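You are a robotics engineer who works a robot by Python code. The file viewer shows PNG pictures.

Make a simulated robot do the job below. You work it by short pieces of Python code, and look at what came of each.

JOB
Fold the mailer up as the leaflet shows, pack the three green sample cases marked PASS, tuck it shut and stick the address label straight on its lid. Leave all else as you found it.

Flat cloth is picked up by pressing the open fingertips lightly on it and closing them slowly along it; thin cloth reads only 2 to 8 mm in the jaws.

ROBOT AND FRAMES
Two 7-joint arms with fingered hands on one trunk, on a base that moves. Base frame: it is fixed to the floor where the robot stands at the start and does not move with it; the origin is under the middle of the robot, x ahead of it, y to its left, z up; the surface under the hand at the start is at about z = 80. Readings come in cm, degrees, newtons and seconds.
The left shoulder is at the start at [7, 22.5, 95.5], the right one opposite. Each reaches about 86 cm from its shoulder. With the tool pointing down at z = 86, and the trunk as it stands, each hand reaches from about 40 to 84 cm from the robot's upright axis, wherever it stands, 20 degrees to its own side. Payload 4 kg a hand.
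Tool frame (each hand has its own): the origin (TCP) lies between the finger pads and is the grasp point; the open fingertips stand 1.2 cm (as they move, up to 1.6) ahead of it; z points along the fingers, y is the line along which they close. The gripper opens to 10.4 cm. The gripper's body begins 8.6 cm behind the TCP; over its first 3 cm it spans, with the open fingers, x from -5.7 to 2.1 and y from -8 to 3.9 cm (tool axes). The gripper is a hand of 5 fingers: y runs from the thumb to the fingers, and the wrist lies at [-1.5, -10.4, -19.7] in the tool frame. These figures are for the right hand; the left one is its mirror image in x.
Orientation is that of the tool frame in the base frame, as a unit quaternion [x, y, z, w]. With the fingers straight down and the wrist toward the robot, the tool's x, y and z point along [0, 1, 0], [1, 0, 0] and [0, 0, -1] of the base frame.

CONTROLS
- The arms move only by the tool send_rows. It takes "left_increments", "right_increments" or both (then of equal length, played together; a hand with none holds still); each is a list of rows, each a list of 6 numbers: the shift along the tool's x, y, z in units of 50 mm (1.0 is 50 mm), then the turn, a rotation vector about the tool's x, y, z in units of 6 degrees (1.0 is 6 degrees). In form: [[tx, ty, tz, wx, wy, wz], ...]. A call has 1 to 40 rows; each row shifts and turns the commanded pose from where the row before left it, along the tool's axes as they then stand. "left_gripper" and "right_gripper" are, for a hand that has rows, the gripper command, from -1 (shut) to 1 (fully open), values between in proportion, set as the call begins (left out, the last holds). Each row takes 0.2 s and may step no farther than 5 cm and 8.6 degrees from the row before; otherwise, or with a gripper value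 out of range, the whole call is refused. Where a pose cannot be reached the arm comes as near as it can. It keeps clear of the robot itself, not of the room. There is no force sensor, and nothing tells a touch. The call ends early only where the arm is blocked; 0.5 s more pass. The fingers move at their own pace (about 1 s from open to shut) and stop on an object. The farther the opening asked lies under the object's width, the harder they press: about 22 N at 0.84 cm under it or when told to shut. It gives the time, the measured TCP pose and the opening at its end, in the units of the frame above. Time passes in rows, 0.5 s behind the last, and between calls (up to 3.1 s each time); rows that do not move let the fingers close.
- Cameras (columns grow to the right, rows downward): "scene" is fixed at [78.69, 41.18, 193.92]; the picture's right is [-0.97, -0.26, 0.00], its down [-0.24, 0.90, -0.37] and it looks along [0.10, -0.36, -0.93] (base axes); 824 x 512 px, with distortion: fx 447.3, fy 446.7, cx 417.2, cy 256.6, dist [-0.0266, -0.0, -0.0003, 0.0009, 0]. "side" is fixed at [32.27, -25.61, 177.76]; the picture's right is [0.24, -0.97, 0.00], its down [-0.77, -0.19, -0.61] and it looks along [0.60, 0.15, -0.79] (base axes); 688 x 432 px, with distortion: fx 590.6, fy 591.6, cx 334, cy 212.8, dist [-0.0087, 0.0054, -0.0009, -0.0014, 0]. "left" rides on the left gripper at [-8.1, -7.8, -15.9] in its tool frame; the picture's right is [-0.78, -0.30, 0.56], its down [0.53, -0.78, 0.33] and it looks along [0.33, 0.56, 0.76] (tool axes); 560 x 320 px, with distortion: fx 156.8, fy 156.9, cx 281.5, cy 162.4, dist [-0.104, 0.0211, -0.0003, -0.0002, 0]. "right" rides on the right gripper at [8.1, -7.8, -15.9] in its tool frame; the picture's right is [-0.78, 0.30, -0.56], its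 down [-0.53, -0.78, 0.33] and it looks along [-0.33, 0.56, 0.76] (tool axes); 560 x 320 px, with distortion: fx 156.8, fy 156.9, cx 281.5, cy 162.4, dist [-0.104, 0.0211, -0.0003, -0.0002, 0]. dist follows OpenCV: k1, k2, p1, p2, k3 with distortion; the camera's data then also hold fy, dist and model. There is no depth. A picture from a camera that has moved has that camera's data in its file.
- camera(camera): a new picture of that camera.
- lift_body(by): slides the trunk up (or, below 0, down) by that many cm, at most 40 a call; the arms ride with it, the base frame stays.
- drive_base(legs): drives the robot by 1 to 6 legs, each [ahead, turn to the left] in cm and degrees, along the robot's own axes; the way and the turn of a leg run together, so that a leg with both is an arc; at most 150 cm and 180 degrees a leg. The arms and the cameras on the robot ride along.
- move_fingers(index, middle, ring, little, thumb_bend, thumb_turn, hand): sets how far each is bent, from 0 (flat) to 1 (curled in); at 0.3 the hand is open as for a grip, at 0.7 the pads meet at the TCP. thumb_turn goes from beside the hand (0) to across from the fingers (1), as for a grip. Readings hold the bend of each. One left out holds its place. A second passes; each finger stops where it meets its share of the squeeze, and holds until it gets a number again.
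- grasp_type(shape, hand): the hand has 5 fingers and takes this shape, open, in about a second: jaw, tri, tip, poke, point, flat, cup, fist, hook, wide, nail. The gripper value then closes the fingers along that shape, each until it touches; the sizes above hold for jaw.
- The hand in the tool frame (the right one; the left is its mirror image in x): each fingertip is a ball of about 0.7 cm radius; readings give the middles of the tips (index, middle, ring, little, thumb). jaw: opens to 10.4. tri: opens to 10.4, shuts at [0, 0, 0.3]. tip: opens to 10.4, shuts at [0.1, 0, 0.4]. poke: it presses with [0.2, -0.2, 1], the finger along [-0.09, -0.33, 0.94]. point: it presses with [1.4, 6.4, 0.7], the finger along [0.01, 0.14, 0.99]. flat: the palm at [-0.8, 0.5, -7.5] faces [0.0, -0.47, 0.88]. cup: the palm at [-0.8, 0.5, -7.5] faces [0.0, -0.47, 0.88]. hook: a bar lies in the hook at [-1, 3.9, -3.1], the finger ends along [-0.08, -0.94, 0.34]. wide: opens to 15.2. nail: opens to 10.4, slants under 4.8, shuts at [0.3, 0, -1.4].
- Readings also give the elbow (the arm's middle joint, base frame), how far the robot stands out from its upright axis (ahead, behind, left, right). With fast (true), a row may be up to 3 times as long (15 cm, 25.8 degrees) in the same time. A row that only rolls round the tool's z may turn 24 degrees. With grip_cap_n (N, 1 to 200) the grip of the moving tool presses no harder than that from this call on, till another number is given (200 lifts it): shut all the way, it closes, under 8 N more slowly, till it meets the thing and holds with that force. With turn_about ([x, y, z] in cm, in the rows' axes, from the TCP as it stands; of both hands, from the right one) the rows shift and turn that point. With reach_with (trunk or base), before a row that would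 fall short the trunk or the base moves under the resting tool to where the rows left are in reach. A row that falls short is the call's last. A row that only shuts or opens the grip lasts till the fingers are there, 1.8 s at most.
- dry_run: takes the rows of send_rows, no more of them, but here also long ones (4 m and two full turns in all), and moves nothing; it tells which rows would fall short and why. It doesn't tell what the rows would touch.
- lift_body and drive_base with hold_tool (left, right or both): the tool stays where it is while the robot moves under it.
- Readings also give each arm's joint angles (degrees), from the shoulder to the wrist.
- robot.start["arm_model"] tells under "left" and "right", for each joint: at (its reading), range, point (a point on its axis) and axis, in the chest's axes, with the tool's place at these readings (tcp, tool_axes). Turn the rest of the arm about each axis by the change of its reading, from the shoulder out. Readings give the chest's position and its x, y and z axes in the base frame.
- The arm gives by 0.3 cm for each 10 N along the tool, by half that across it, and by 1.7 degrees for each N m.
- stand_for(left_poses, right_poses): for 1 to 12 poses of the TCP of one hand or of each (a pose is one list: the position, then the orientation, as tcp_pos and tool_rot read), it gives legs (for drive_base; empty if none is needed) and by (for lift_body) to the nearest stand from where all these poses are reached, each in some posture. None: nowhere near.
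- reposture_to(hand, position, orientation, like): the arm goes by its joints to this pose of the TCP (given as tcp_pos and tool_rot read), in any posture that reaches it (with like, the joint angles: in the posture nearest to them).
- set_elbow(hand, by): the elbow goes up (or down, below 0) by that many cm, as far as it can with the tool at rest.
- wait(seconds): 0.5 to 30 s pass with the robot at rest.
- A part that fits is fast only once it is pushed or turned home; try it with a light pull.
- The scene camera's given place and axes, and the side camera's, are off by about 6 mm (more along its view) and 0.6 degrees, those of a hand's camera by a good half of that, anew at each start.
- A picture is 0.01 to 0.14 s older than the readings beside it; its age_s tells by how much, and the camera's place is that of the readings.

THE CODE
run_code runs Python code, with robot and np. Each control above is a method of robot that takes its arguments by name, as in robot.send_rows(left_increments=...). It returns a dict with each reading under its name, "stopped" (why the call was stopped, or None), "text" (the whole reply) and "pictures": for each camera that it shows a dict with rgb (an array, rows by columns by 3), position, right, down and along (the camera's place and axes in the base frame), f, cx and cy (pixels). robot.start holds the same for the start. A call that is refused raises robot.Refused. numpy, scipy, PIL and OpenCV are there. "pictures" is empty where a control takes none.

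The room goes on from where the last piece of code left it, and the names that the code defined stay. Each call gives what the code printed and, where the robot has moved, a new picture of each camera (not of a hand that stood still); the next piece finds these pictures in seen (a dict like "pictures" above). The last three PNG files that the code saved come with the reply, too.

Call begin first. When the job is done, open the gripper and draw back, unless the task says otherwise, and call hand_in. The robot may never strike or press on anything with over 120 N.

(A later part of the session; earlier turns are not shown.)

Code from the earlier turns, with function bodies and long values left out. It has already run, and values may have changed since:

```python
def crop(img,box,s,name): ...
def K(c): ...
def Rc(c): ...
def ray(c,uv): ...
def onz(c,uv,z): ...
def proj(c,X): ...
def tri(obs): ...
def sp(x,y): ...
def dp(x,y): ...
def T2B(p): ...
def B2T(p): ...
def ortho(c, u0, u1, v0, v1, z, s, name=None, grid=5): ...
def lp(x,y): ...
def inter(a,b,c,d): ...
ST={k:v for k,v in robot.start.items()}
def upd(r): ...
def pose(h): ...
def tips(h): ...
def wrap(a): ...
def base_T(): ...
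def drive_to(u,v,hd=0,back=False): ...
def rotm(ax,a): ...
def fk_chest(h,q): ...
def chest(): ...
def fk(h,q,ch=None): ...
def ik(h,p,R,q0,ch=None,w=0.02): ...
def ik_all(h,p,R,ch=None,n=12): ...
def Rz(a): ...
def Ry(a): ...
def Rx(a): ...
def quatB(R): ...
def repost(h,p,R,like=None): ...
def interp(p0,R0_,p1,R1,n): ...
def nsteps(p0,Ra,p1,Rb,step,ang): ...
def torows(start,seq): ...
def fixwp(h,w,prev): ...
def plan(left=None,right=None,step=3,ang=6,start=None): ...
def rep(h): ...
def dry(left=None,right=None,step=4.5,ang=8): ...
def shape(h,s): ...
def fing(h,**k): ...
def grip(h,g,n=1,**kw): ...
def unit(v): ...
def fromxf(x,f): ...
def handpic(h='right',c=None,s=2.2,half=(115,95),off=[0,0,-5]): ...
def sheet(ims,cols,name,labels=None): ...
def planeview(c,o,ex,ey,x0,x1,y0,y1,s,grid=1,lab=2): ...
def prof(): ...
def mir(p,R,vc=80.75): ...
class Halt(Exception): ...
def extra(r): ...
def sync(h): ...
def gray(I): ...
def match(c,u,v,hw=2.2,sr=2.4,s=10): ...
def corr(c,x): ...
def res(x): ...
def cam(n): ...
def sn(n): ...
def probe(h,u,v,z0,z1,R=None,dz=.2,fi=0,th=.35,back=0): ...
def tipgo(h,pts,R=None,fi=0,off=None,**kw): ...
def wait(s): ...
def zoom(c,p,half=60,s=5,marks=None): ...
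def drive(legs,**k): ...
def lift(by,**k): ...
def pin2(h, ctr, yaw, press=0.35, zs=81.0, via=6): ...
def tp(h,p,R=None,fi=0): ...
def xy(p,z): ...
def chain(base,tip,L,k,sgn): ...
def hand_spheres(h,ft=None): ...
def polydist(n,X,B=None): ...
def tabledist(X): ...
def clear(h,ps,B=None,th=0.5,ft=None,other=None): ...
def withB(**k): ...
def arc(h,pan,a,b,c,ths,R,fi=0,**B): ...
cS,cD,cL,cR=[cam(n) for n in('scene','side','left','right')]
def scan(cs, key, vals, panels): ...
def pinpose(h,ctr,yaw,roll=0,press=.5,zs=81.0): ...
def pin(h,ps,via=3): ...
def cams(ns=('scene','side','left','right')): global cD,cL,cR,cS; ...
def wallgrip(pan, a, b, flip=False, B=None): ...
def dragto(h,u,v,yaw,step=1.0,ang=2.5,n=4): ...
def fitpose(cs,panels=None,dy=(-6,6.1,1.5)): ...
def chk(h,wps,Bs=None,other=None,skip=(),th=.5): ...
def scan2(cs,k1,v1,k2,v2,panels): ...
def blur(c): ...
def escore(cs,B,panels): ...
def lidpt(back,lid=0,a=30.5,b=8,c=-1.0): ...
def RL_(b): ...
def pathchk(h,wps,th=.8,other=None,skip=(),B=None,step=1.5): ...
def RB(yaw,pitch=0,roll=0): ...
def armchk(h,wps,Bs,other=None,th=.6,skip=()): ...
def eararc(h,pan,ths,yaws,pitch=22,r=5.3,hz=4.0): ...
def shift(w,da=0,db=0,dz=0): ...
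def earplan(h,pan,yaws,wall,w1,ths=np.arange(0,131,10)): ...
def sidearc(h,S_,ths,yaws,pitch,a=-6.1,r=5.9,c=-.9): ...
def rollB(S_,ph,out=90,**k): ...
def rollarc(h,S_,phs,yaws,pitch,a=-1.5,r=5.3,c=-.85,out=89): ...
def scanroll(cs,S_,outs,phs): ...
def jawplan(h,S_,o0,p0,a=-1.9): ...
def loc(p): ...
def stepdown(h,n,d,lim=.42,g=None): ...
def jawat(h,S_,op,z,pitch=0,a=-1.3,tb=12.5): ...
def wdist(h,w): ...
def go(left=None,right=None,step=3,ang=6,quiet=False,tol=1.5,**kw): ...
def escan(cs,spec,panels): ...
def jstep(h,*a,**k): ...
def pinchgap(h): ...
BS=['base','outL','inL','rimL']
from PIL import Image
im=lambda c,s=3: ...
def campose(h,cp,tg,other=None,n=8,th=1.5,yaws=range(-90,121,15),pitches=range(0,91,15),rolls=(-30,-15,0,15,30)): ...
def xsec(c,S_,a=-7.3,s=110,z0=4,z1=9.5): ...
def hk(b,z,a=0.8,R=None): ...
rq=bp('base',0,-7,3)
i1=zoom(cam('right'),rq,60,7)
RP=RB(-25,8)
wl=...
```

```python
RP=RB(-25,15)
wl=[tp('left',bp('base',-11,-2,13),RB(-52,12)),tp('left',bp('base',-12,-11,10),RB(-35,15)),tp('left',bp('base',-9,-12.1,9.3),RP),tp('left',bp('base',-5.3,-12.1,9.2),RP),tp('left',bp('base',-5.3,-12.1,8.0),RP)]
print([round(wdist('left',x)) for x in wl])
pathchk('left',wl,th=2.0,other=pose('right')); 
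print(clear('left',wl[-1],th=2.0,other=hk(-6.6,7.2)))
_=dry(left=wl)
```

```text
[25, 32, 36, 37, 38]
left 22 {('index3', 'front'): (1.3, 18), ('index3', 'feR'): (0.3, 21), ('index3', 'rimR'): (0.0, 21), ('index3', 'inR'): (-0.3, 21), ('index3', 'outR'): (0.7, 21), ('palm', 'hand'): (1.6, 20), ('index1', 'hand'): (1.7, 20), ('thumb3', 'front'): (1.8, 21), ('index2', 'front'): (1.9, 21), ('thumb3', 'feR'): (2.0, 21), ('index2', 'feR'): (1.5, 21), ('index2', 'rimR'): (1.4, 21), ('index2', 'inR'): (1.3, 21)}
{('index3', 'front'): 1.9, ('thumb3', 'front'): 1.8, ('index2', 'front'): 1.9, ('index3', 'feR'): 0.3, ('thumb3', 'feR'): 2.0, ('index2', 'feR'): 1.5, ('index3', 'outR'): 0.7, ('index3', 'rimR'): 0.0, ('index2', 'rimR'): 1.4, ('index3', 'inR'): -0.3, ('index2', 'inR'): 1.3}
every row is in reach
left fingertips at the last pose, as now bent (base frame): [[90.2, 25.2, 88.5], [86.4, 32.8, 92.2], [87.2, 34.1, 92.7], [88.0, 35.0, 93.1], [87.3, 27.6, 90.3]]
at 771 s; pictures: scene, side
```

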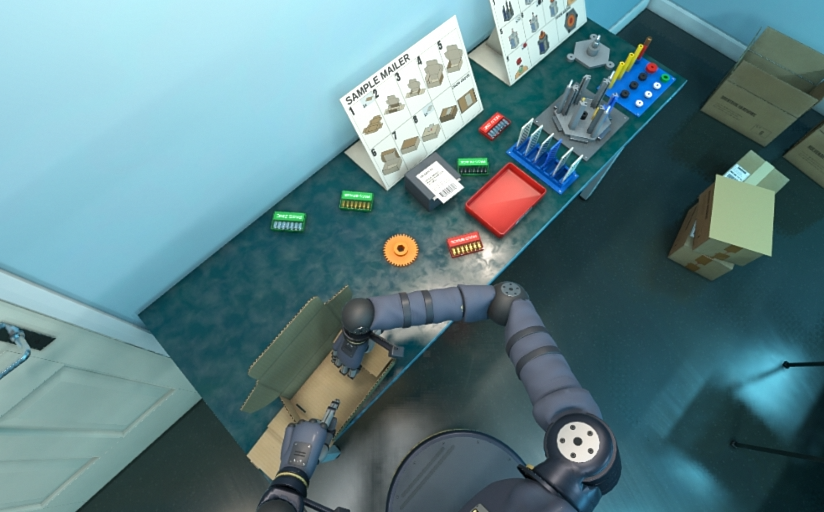

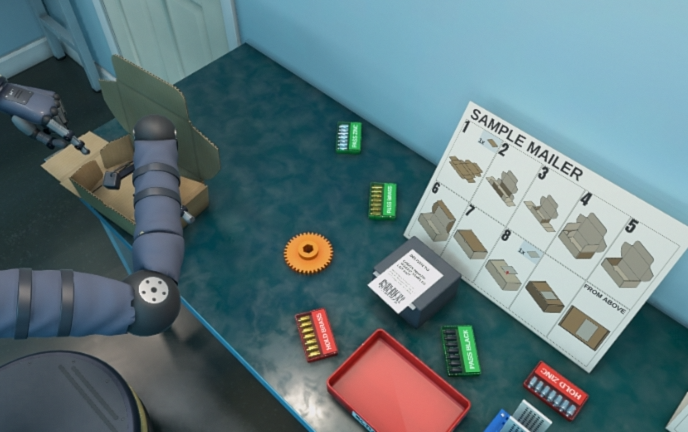

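```python
go(left=wl[:4]); go(left=[tp('left',bp('base',-5.3,-12.1,8.3),RP)],step=.4)
print(loc(tips('left')[0]))
go(right=[hk(-6.7,4.6)],step=.5)
print(loc(tips('left')[0]),[loc(x).round(2).tolist() for x in tips('right')])
CS=cams()
sheet([zoom(cR,rq,65,7),zoom(cL,bp('base',-5,-11,7),45,9)],2,'a.png')
```

```text
left at [60.2  69.86 88.09] err [-0.   -0.08  0.14] rot [-0.02 -0.18  0.08] open 9.57
left at [60.17 69.99 87.1 ] err [-0.04  0.05  0.05] rot [-0.11 -0.11  0.07] open 9.57
[ -5.33 -12.04   8.36]
right at [70.1  69.1  85.32] err [-0.33  0.02  0.08] rot [ 0.17 -0.17 -0.25] open 9.69
[ -5.33 -12.05   8.35] [[-1.3, -6.85, 5.28], [0.5, -6.64, 4.69], [2.32, -6.99, 5.23], [4.53, -3.4, 4.97], [-0.57, -17.39, 8.66]]
at 776 s; pictures: scene, right, left, side, a.png
```

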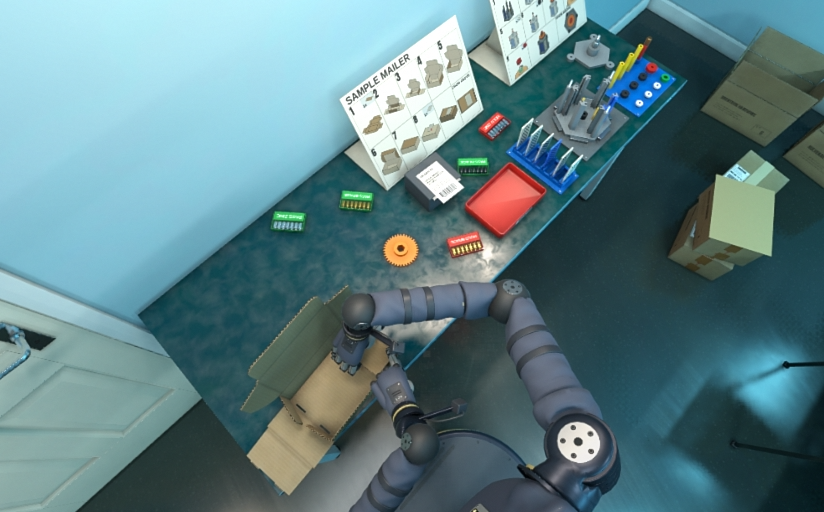

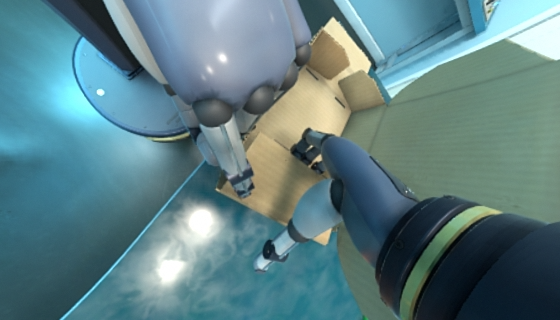

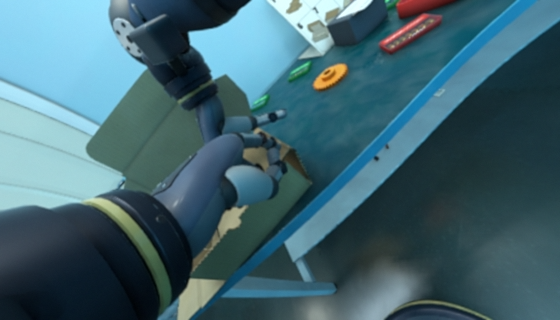

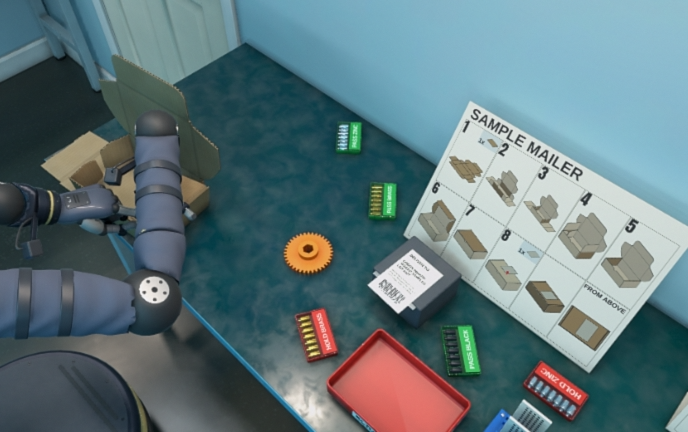

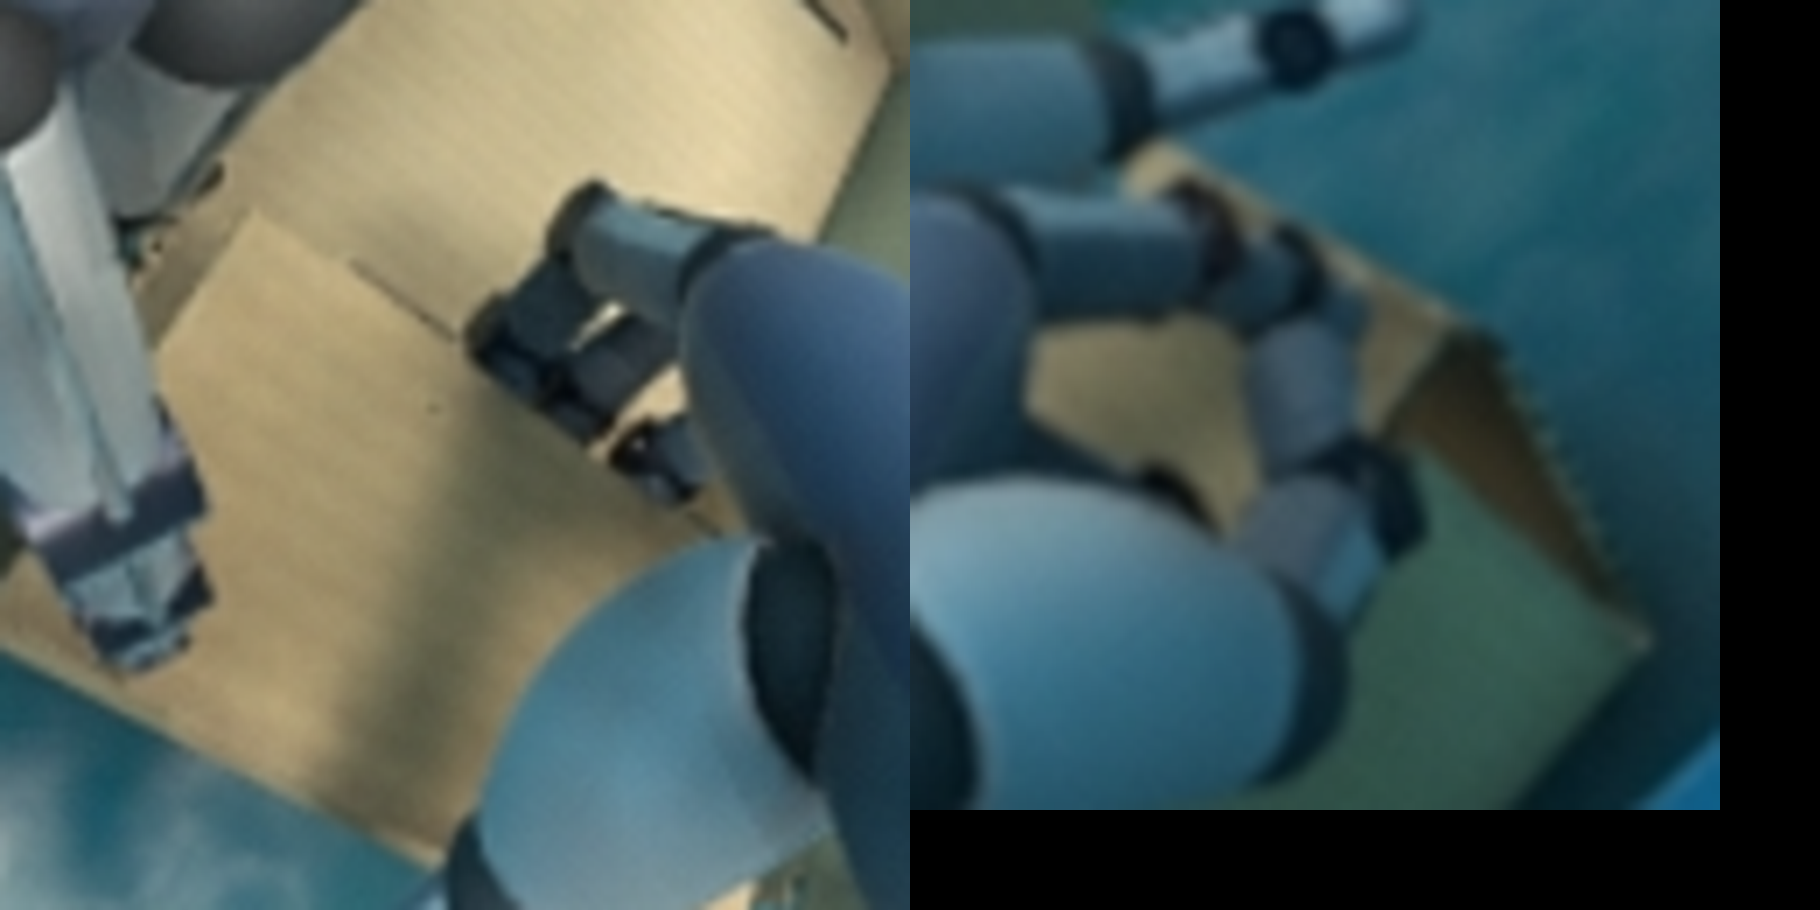

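```python
ims=[]
def snap(a=-7.3): 
    c=cam('left'); return planeview(c,bp('base',a,-11.65,0),-ptf('base')[0][:,1],np.array([0,0,1.]),-3,4,3,10,80)
ims.append(snap())
go(left=[tp('left',bp('base',-5.3,-12.2,7.8),RP)],step=.3); print(loc(tips('left')[0]))
ims.append(snap())
go(right=[hk(-6.9,5.9)],step=.4); rep('left'); print(loc(tips('left')[0]))
ims.append(snap())
sheet(ims,3,'a.png')
```

```text
left at [60.27 69.75 86.7 ] err [ 0.05 -0.09  0.15] rot [-0.25 -0.29  0.06] open 0.0
[ -5.21 -12.33   8.11]
right at [69.92 69.04 86.57] err [-0.54  0.16  0.03] rot [ 0.07 -0.2  -0.24] open 9.73
left at [60.19 69.71 86.79] err [-0.03 -0.13  0.24] rot [-0.38 -0.31 -0.22] open 0.0
[ -5.37 -12.45   8.26]
at 777 s; pictures: scene, right, left, side, a.png
```

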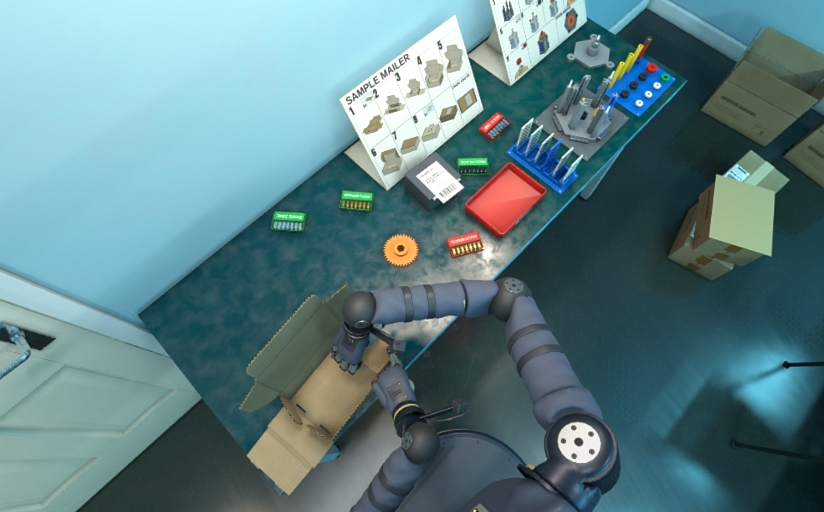

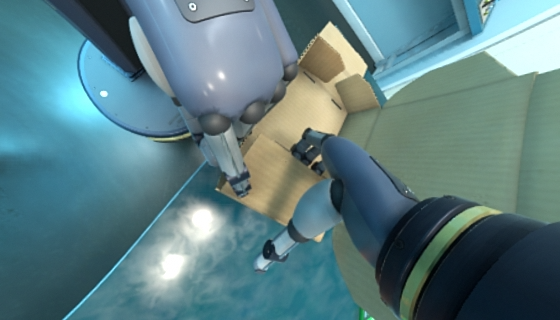

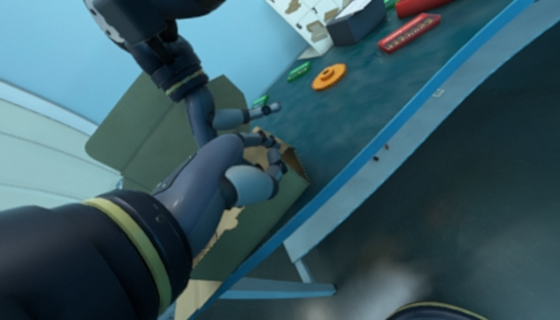

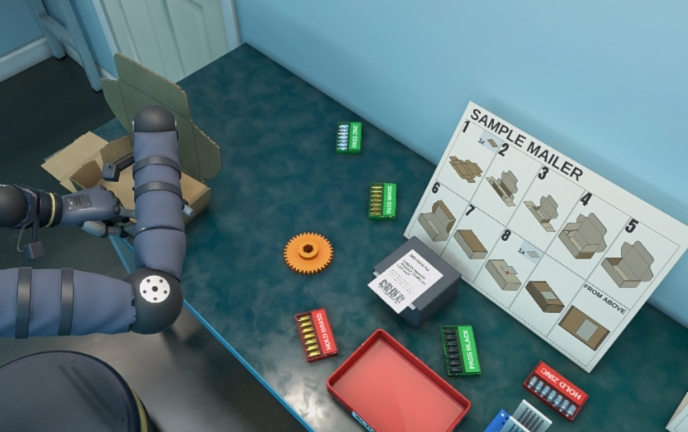

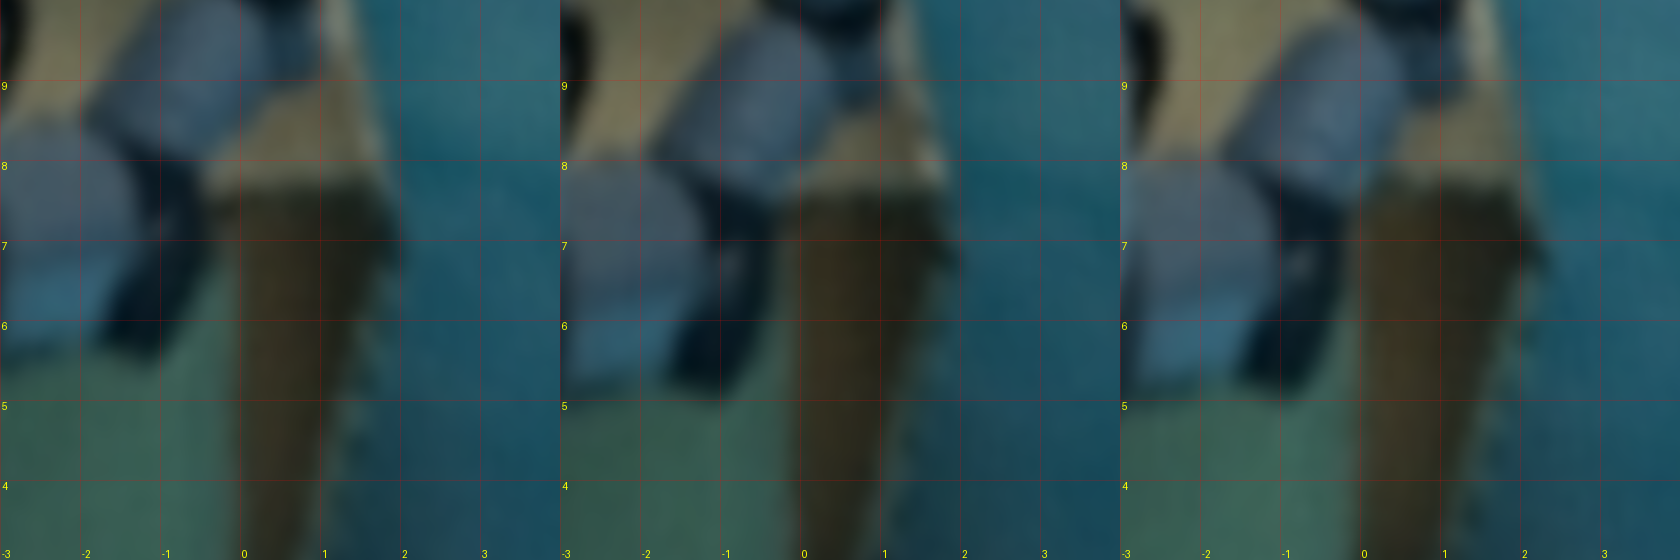

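```python
ims=[]
go(left=[tp('left',bp('base',-5.3,-12.2,7.45),RP)],step=.3); print(loc(tips('left')[0]),ST['left_fingertips'][0])
ims.append(snap())
go(right=[hk(-7.1,7.0)],step=.4); rep('left'); print(loc(tips('left')[0]),ST['left_fingertips'][0])
ims.append(snap())
go(right=[hk(-7.5,8.0)],step=.4); rep('left'); print(loc(tips('left')[0]),ST['left_fingertips'][0])
ims.append(snap())
sheet(ims,3,'a.png')
```

```text
left at [60.18 69.79 86.5 ] err [-0.02 -0.17  0.47] rot [-0.63 -1.01 -0.29] open 0.0
[ -5.23 -12.48   8.21] [-1.45, 6.57, -0.18]
right at [70.13 68.71 87.85] err [-0.35  0.03  0.21] rot [ 0.1  -0.29 -0.11] open 9.79
left at [60.18 69.76 86.55] err [-0.01 -0.2   0.52] rot [-0.76 -1.02 -0.45] open 0.0
[ -5.24 -12.52   8.27] [-1.45, 6.57, -0.18]
right at [70.15 68.36 88.86] err [-0.38  0.08  0.22] rot [ 0.1  -0.29 -0.11] open 9.8
left at [60.14 69.67 86.77] err [-0.05 -0.3   0.74] rot [-0.96 -1.3  -0.68] open 0.0
[ -5.35 -12.68   8.44] [-1.52, 6.54, -0.1]
at 780 s; pictures: scene, right, side, a.png
```

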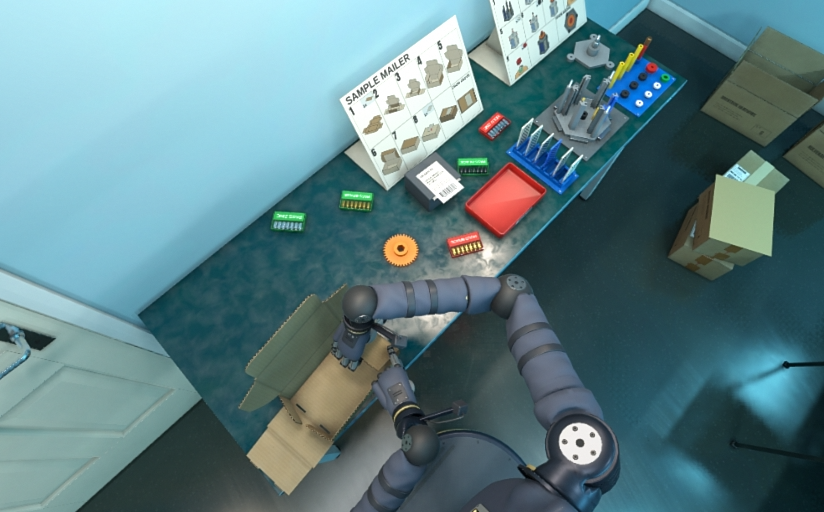

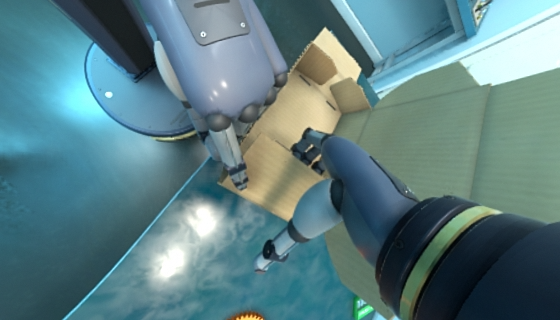

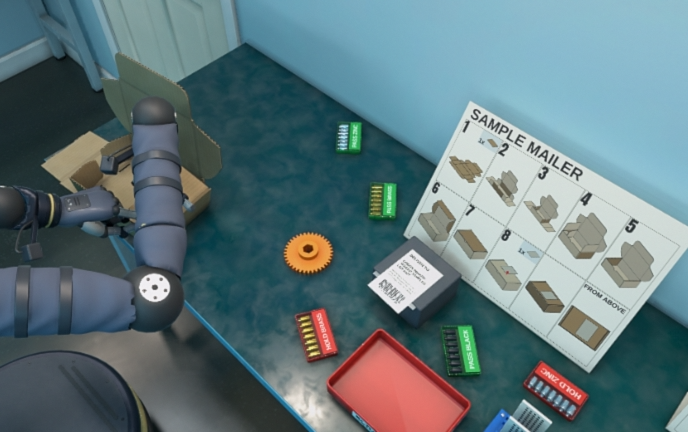

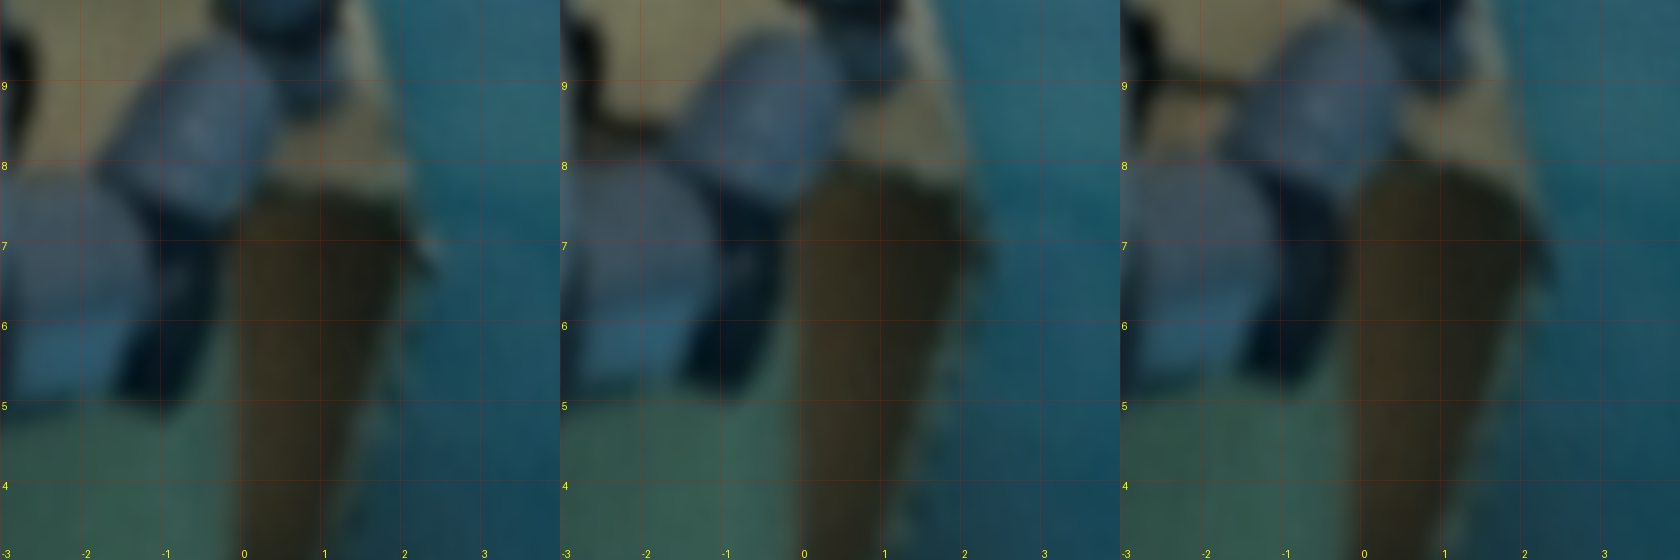

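```python
for sl in (22,35,50):
    B=withB(outR=71,rimR=49,inR=60-sl)
    print(sl,np.round([loc(x) for x in poly('inR',B)],2)[:2].tolist(),clear('left',pose('left'),B,th=1.0,other=hk(-8.5,10.5)))
ims=[]
go(left=[tp('left',bp('base',-5.3,-12.1,7.15),RP)],step=.2); print(loc(tips('left')[0]),ST['left_fingertips'][0])
ims.append(snap())
CS=cams()
ims.append(zoom(cR,bp('base',-2,-9,8),55,6))
print([loc(x).round(2).tolist() for x in tips('right')])
sheet(ims,3,'a.png')
```

```text
22 [[-7.2, -13.62, 7.46], [-6.85, -7.04, 10.12]] {('index3', 'rimR'): 0.6, ('index2', 'inR'): 0.8, ('middle2', 'inR'): 0.8, ('ring2', 'inR'): 0.8, ('ring1', 'inR'): 0.8, ('index3', 'inR'): -0.2, ('middle1', 'inR'): 0.8}
35 [[-7.2, -13.62, 7.46], [-6.85, -7.8, 11.53]] {('index3', 'rimR'): 0.6, ('index3', 'inR'): -0.5, ('middle2', 'inR'): 0.7, ('index2', 'inR'): 0.2, ('middle1', 'inR'): 0.7}
50 [[-7.2, -13.62, 7.46], [-6.85, -9.06, 12.9]] {('index3', 'rimR'): 0.6, ('index3', 'inR'): -0.8, ('index2', 'inR'): -0.5, ('index1', 'inR'): 0.3}
left at [60.14 69.78 86.59] err [ 0.1  -0.44  0.93] rot [-1.22 -1.84 -0.76] open 0.0
[ -5.39 -12.48   8.45] [-1.46, 6.52, -0.23]
[[-1.37, -7.33, 8.71], [0.46, -7.37, 8.2], [2.31, -7.57, 8.73], [4.5, -4.12, 8.48], [-0.6, -18.11, 12.19]]
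at 782 s; pictures: scene, side, a.png
```

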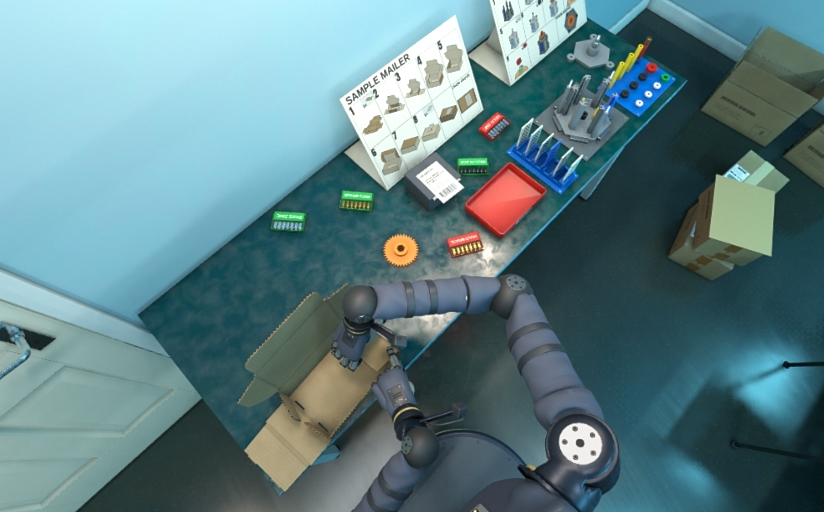

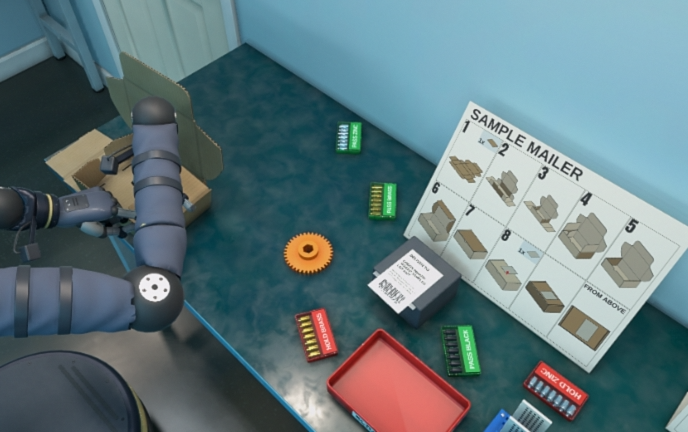

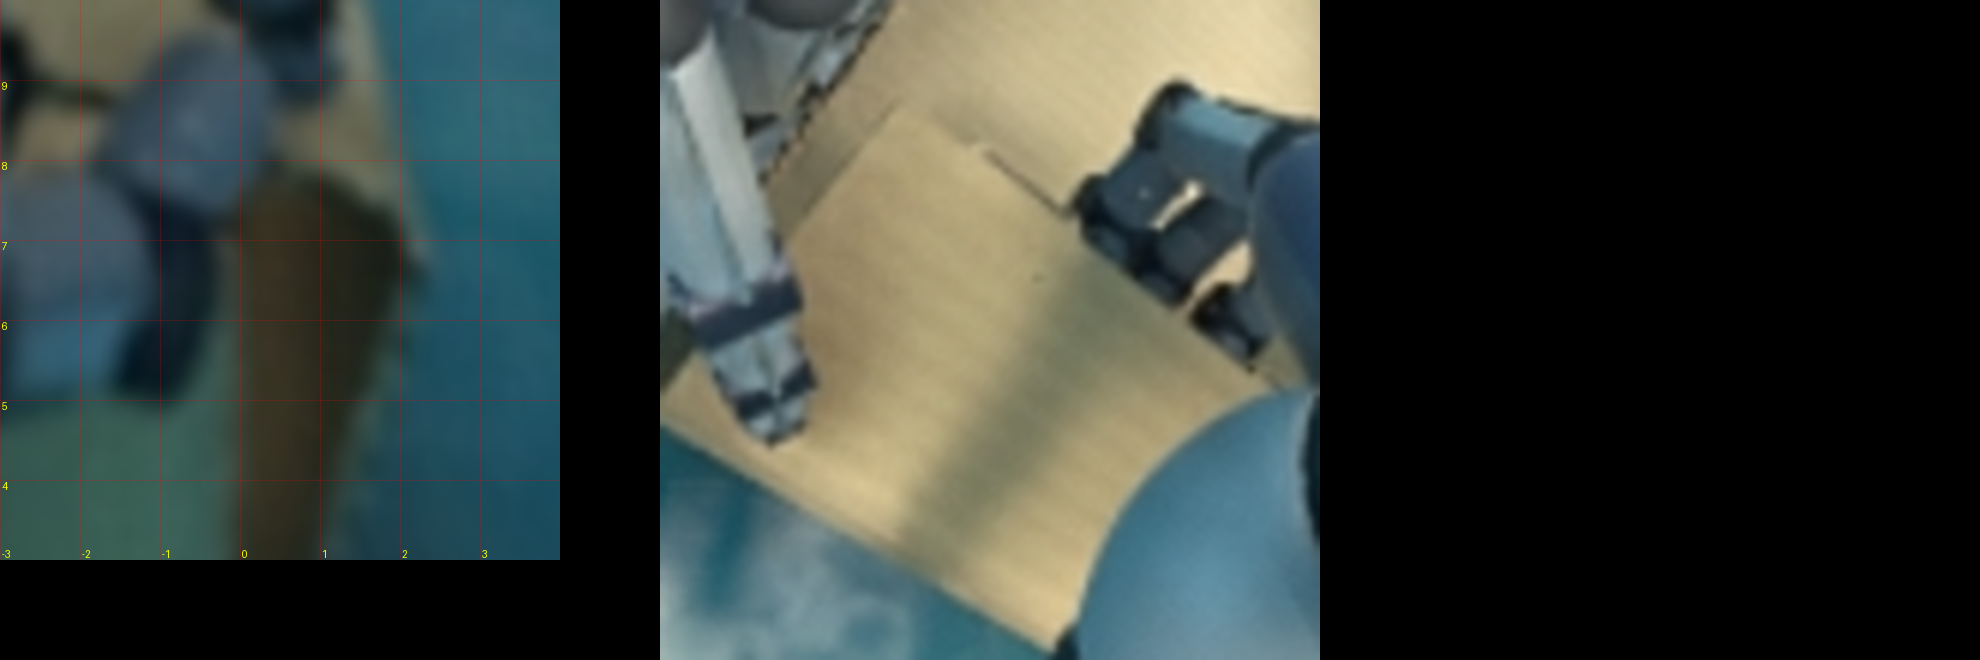

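```python
def enh(im,g=.55,gain=1.6):
    a=np.asarray(im).astype(float)/255; return Image.fromarray((np.clip(a*gain,0,1)**g*255).astype(np.uint8))
def avgcam(name,n=4):
    cs=[cam(name) for _ in range(n)]; c=dict(cs[-1]); c['rgb']=np.mean([x['rgb'].astype(float) for x in cs],0).astype(np.uint8); return c
edgefit([cS,cD],['u','v','yaw'],BS)
c=avgcam('left')
i1=enh(planeview(c,bp('base',-7.3,-11.65,0),-ptf('base')[0][:,1],np.array([0,0,1.]),-2,4,4,10,130))
i2=enh(zoom(c,bp('base',-7.3,-13,7),22,18))
sheet([i1,i2],2,'a.png')
```

```text
{'u': 69.62, 'v': 79.46, 'yaw': 5.21} n [104, 102] med 0.27
at 782 s; pictures: a.png
```

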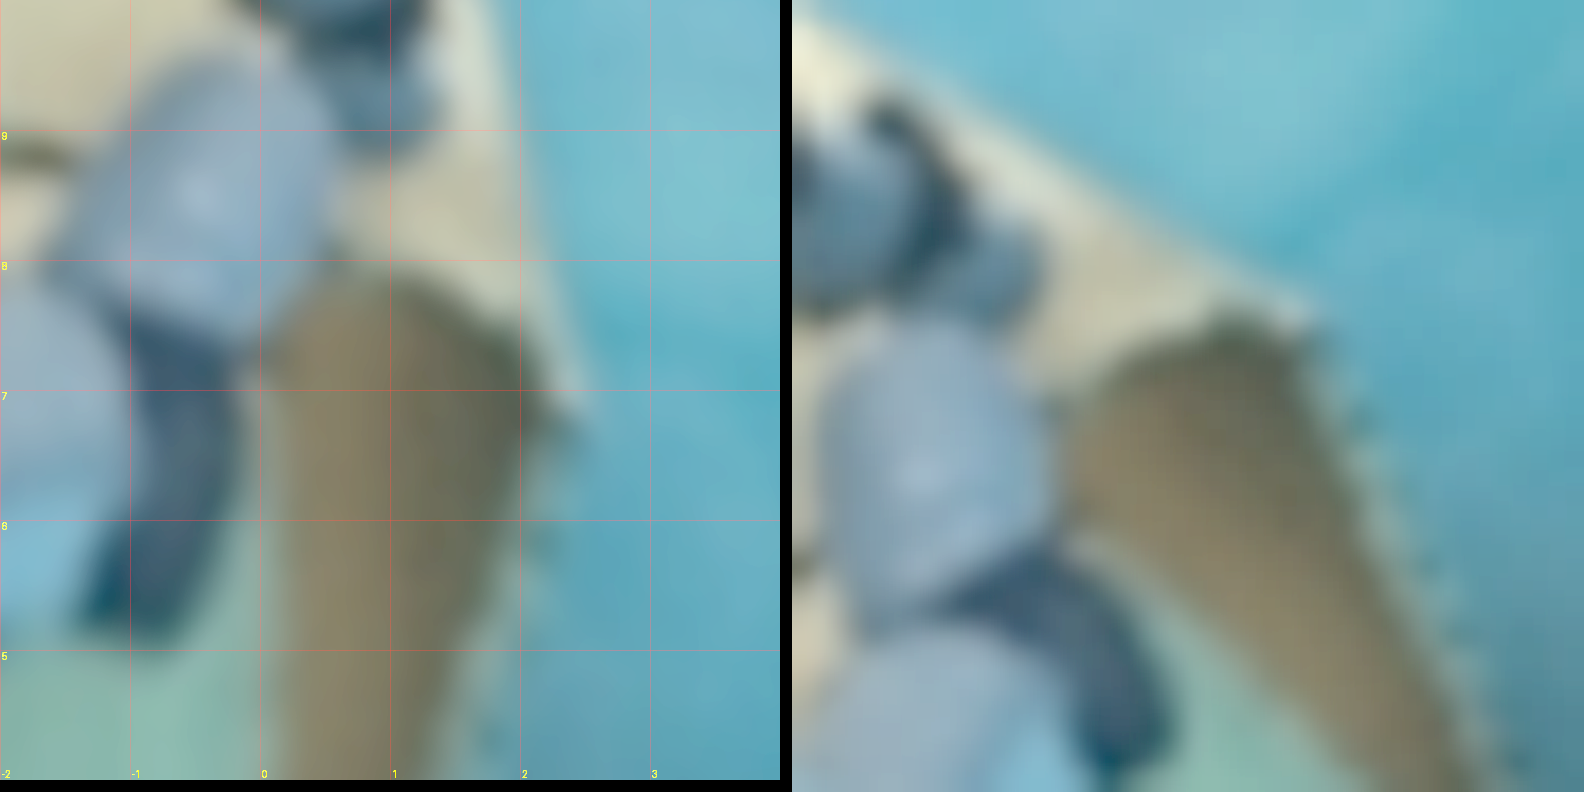

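```python
go(left=[tp('left',bp('base',-5.3,-12.3,7.8),RP)],step=.3)
CS=cams()
edgefit([cS,cD],['u','v','yaw'],BS)
BX.update(outR=72,rimR=46,inR=37,back=80,lid=0,beL=75,feL=81)
edgefit([cS,cD],['back'],['lid','tuck','dustL','dustR'])
edgefit([cS,cD,cR],['back','lid','beL','feL','front'],['lid','tuck','dustL','dustR','back','beL','feL','front'])
sheet([view(cS),view(cD),view(cR,ctr=bp('base',0,0,6),half=110)],2,'a.png')
```

```text
left at [59.95 69.78 87.02] err [-0.   -0.25  0.83] rot [-1.17 -1.73 -0.54] open 9.63
{'u': 70.45, 'v': 79.27, 'yaw': 2.3} n [130, 99] med 0.54
{'back': 75.05} n [49, 4] med 0.27
{'back': 88.14, 'lid': -20.42, 'beL': 76.64, 'feL': 85.51, 'front': 83.04} n [184, 62, 110] med 0.5
at 783 s; pictures: scene, left, side, a.png
```

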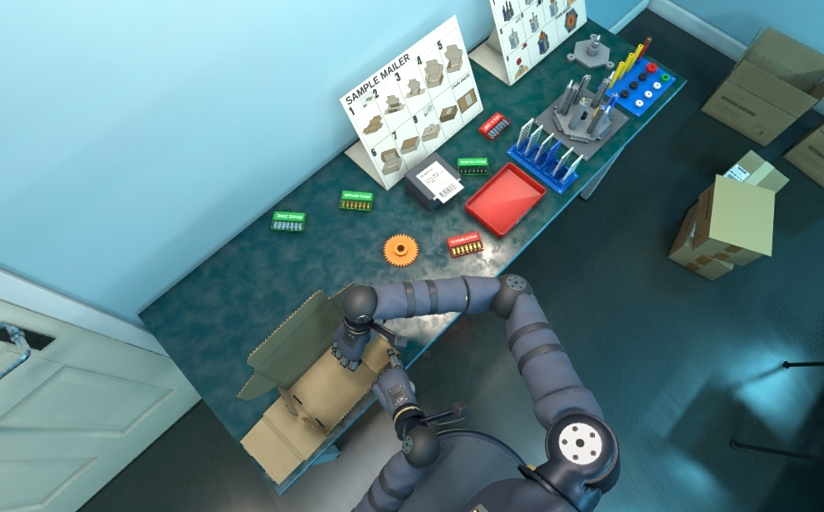

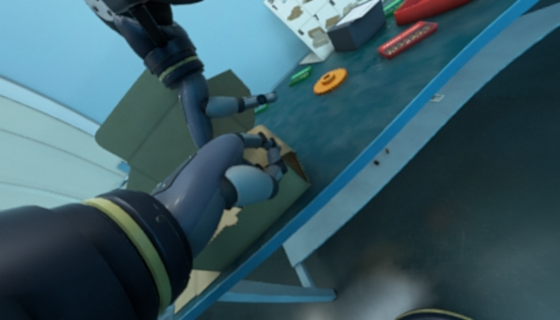

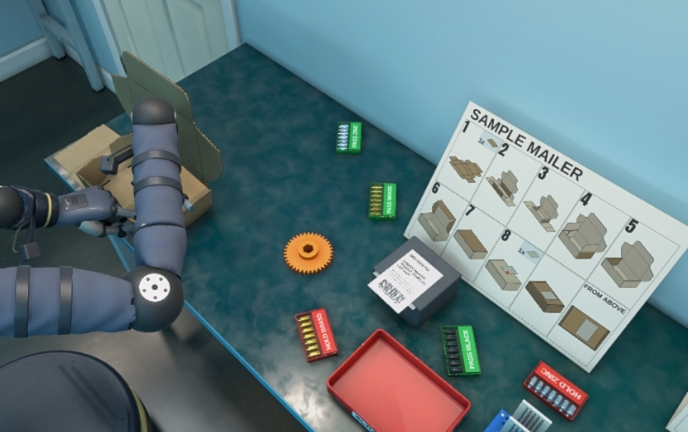

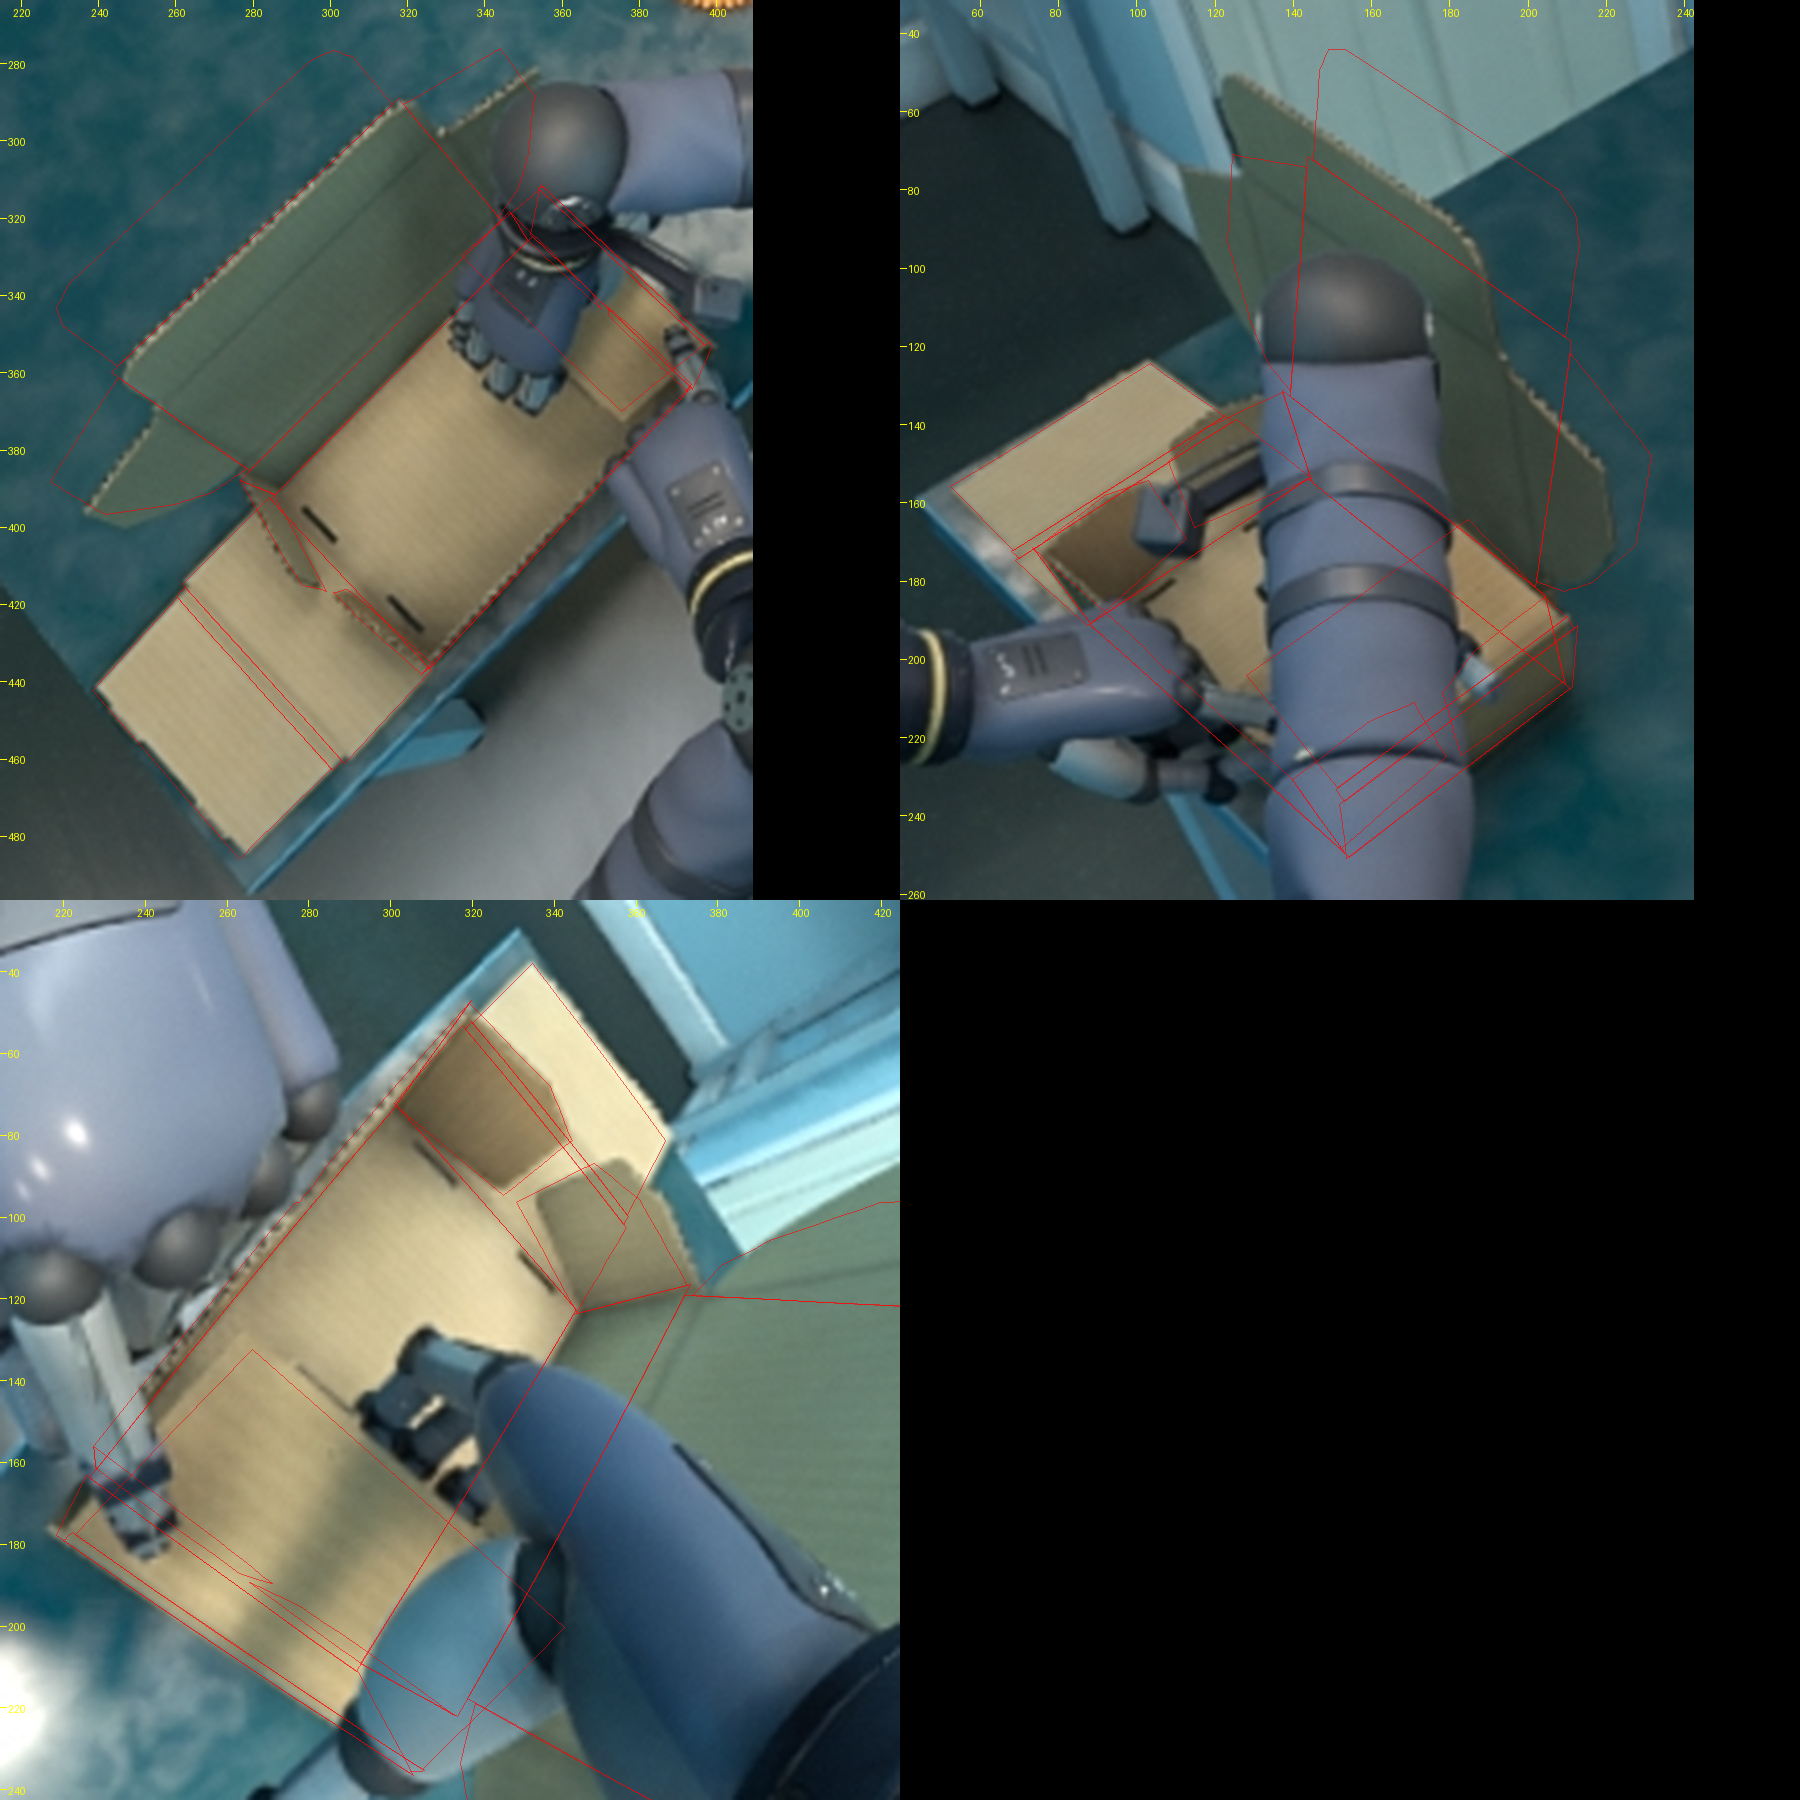

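```python
BX.update(back=75.5,lid=0)
wait(.5); rep('left'); rep('right')
print([loc(x).round(2).tolist() for x in tips('left')],ST['left_bend'])
print([loc(x).round(2).tolist() for x in tips('right')],ST['right_bend'])
CS=cams()
edgefit([cS,cD],['u','v','yaw'],BS)
print(clear('left',pose('left'),th=1.5,other=pose('right')))
print(clear('right',pose('right'),th=1.5))
sheet([enh(zoom(cL,bp('base',-6,-11,7),45,10),.7,1.3),zoom(cR,bp('base',-6,-9,8),55,8),zoom(cS,bp('base',-6,-9,8),35,12),zoom(cD,bp('base',-6,-9,8),45,10)],2,'a.png')
```

```text
left at [59.96 69.8  87.01] err [ 0.   -0.22  0.82] rot [-1.11 -1.63 -0.43] open 9.63
right at [70.15 68.36 88.83] err [-0.38  0.08  0.19] rot [ 0.1  -0.29 -0.11] open 9.85
[[-5.92, -12.26, 8.49], [-12.68, -7.22, 11.87], [-12.59, -5.64, 12.46], [-12.38, -4.48, 12.75], [-9.44, -11.48, 10.27]] [0.31, 1.0, 1.0, 1.0, 0.99, 0.87]
[[-1.9, -7.13, 8.7], [-0.07, -7.01, 8.2], [1.79, -7.13, 8.85], [3.66, -3.42, 8.48], [-0.18, -17.8, 12.18]] [0.57, 0.53, 0.58, 0.15, 0.0, 1.0]
{'u': 70.54, 'v': 79.22, 'yaw': 2.1} n [134, 91] med 0.51
{('index3', 'feR'): 0.8, ('index3', 'rimR'): 0.8, ('index3', 'inR'): -0.5, ('middle2', 'inR'): 1.4, ('index2', 'inR'): 0.9, ('middle1', 'inR'): 1.4}
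{('middle3', 'inR'): 1.4, ('ring3', 'inR'): 0.7, ('index3', 'inR'): 0.8}
at 783 s; pictures: scene, side, a.png
```

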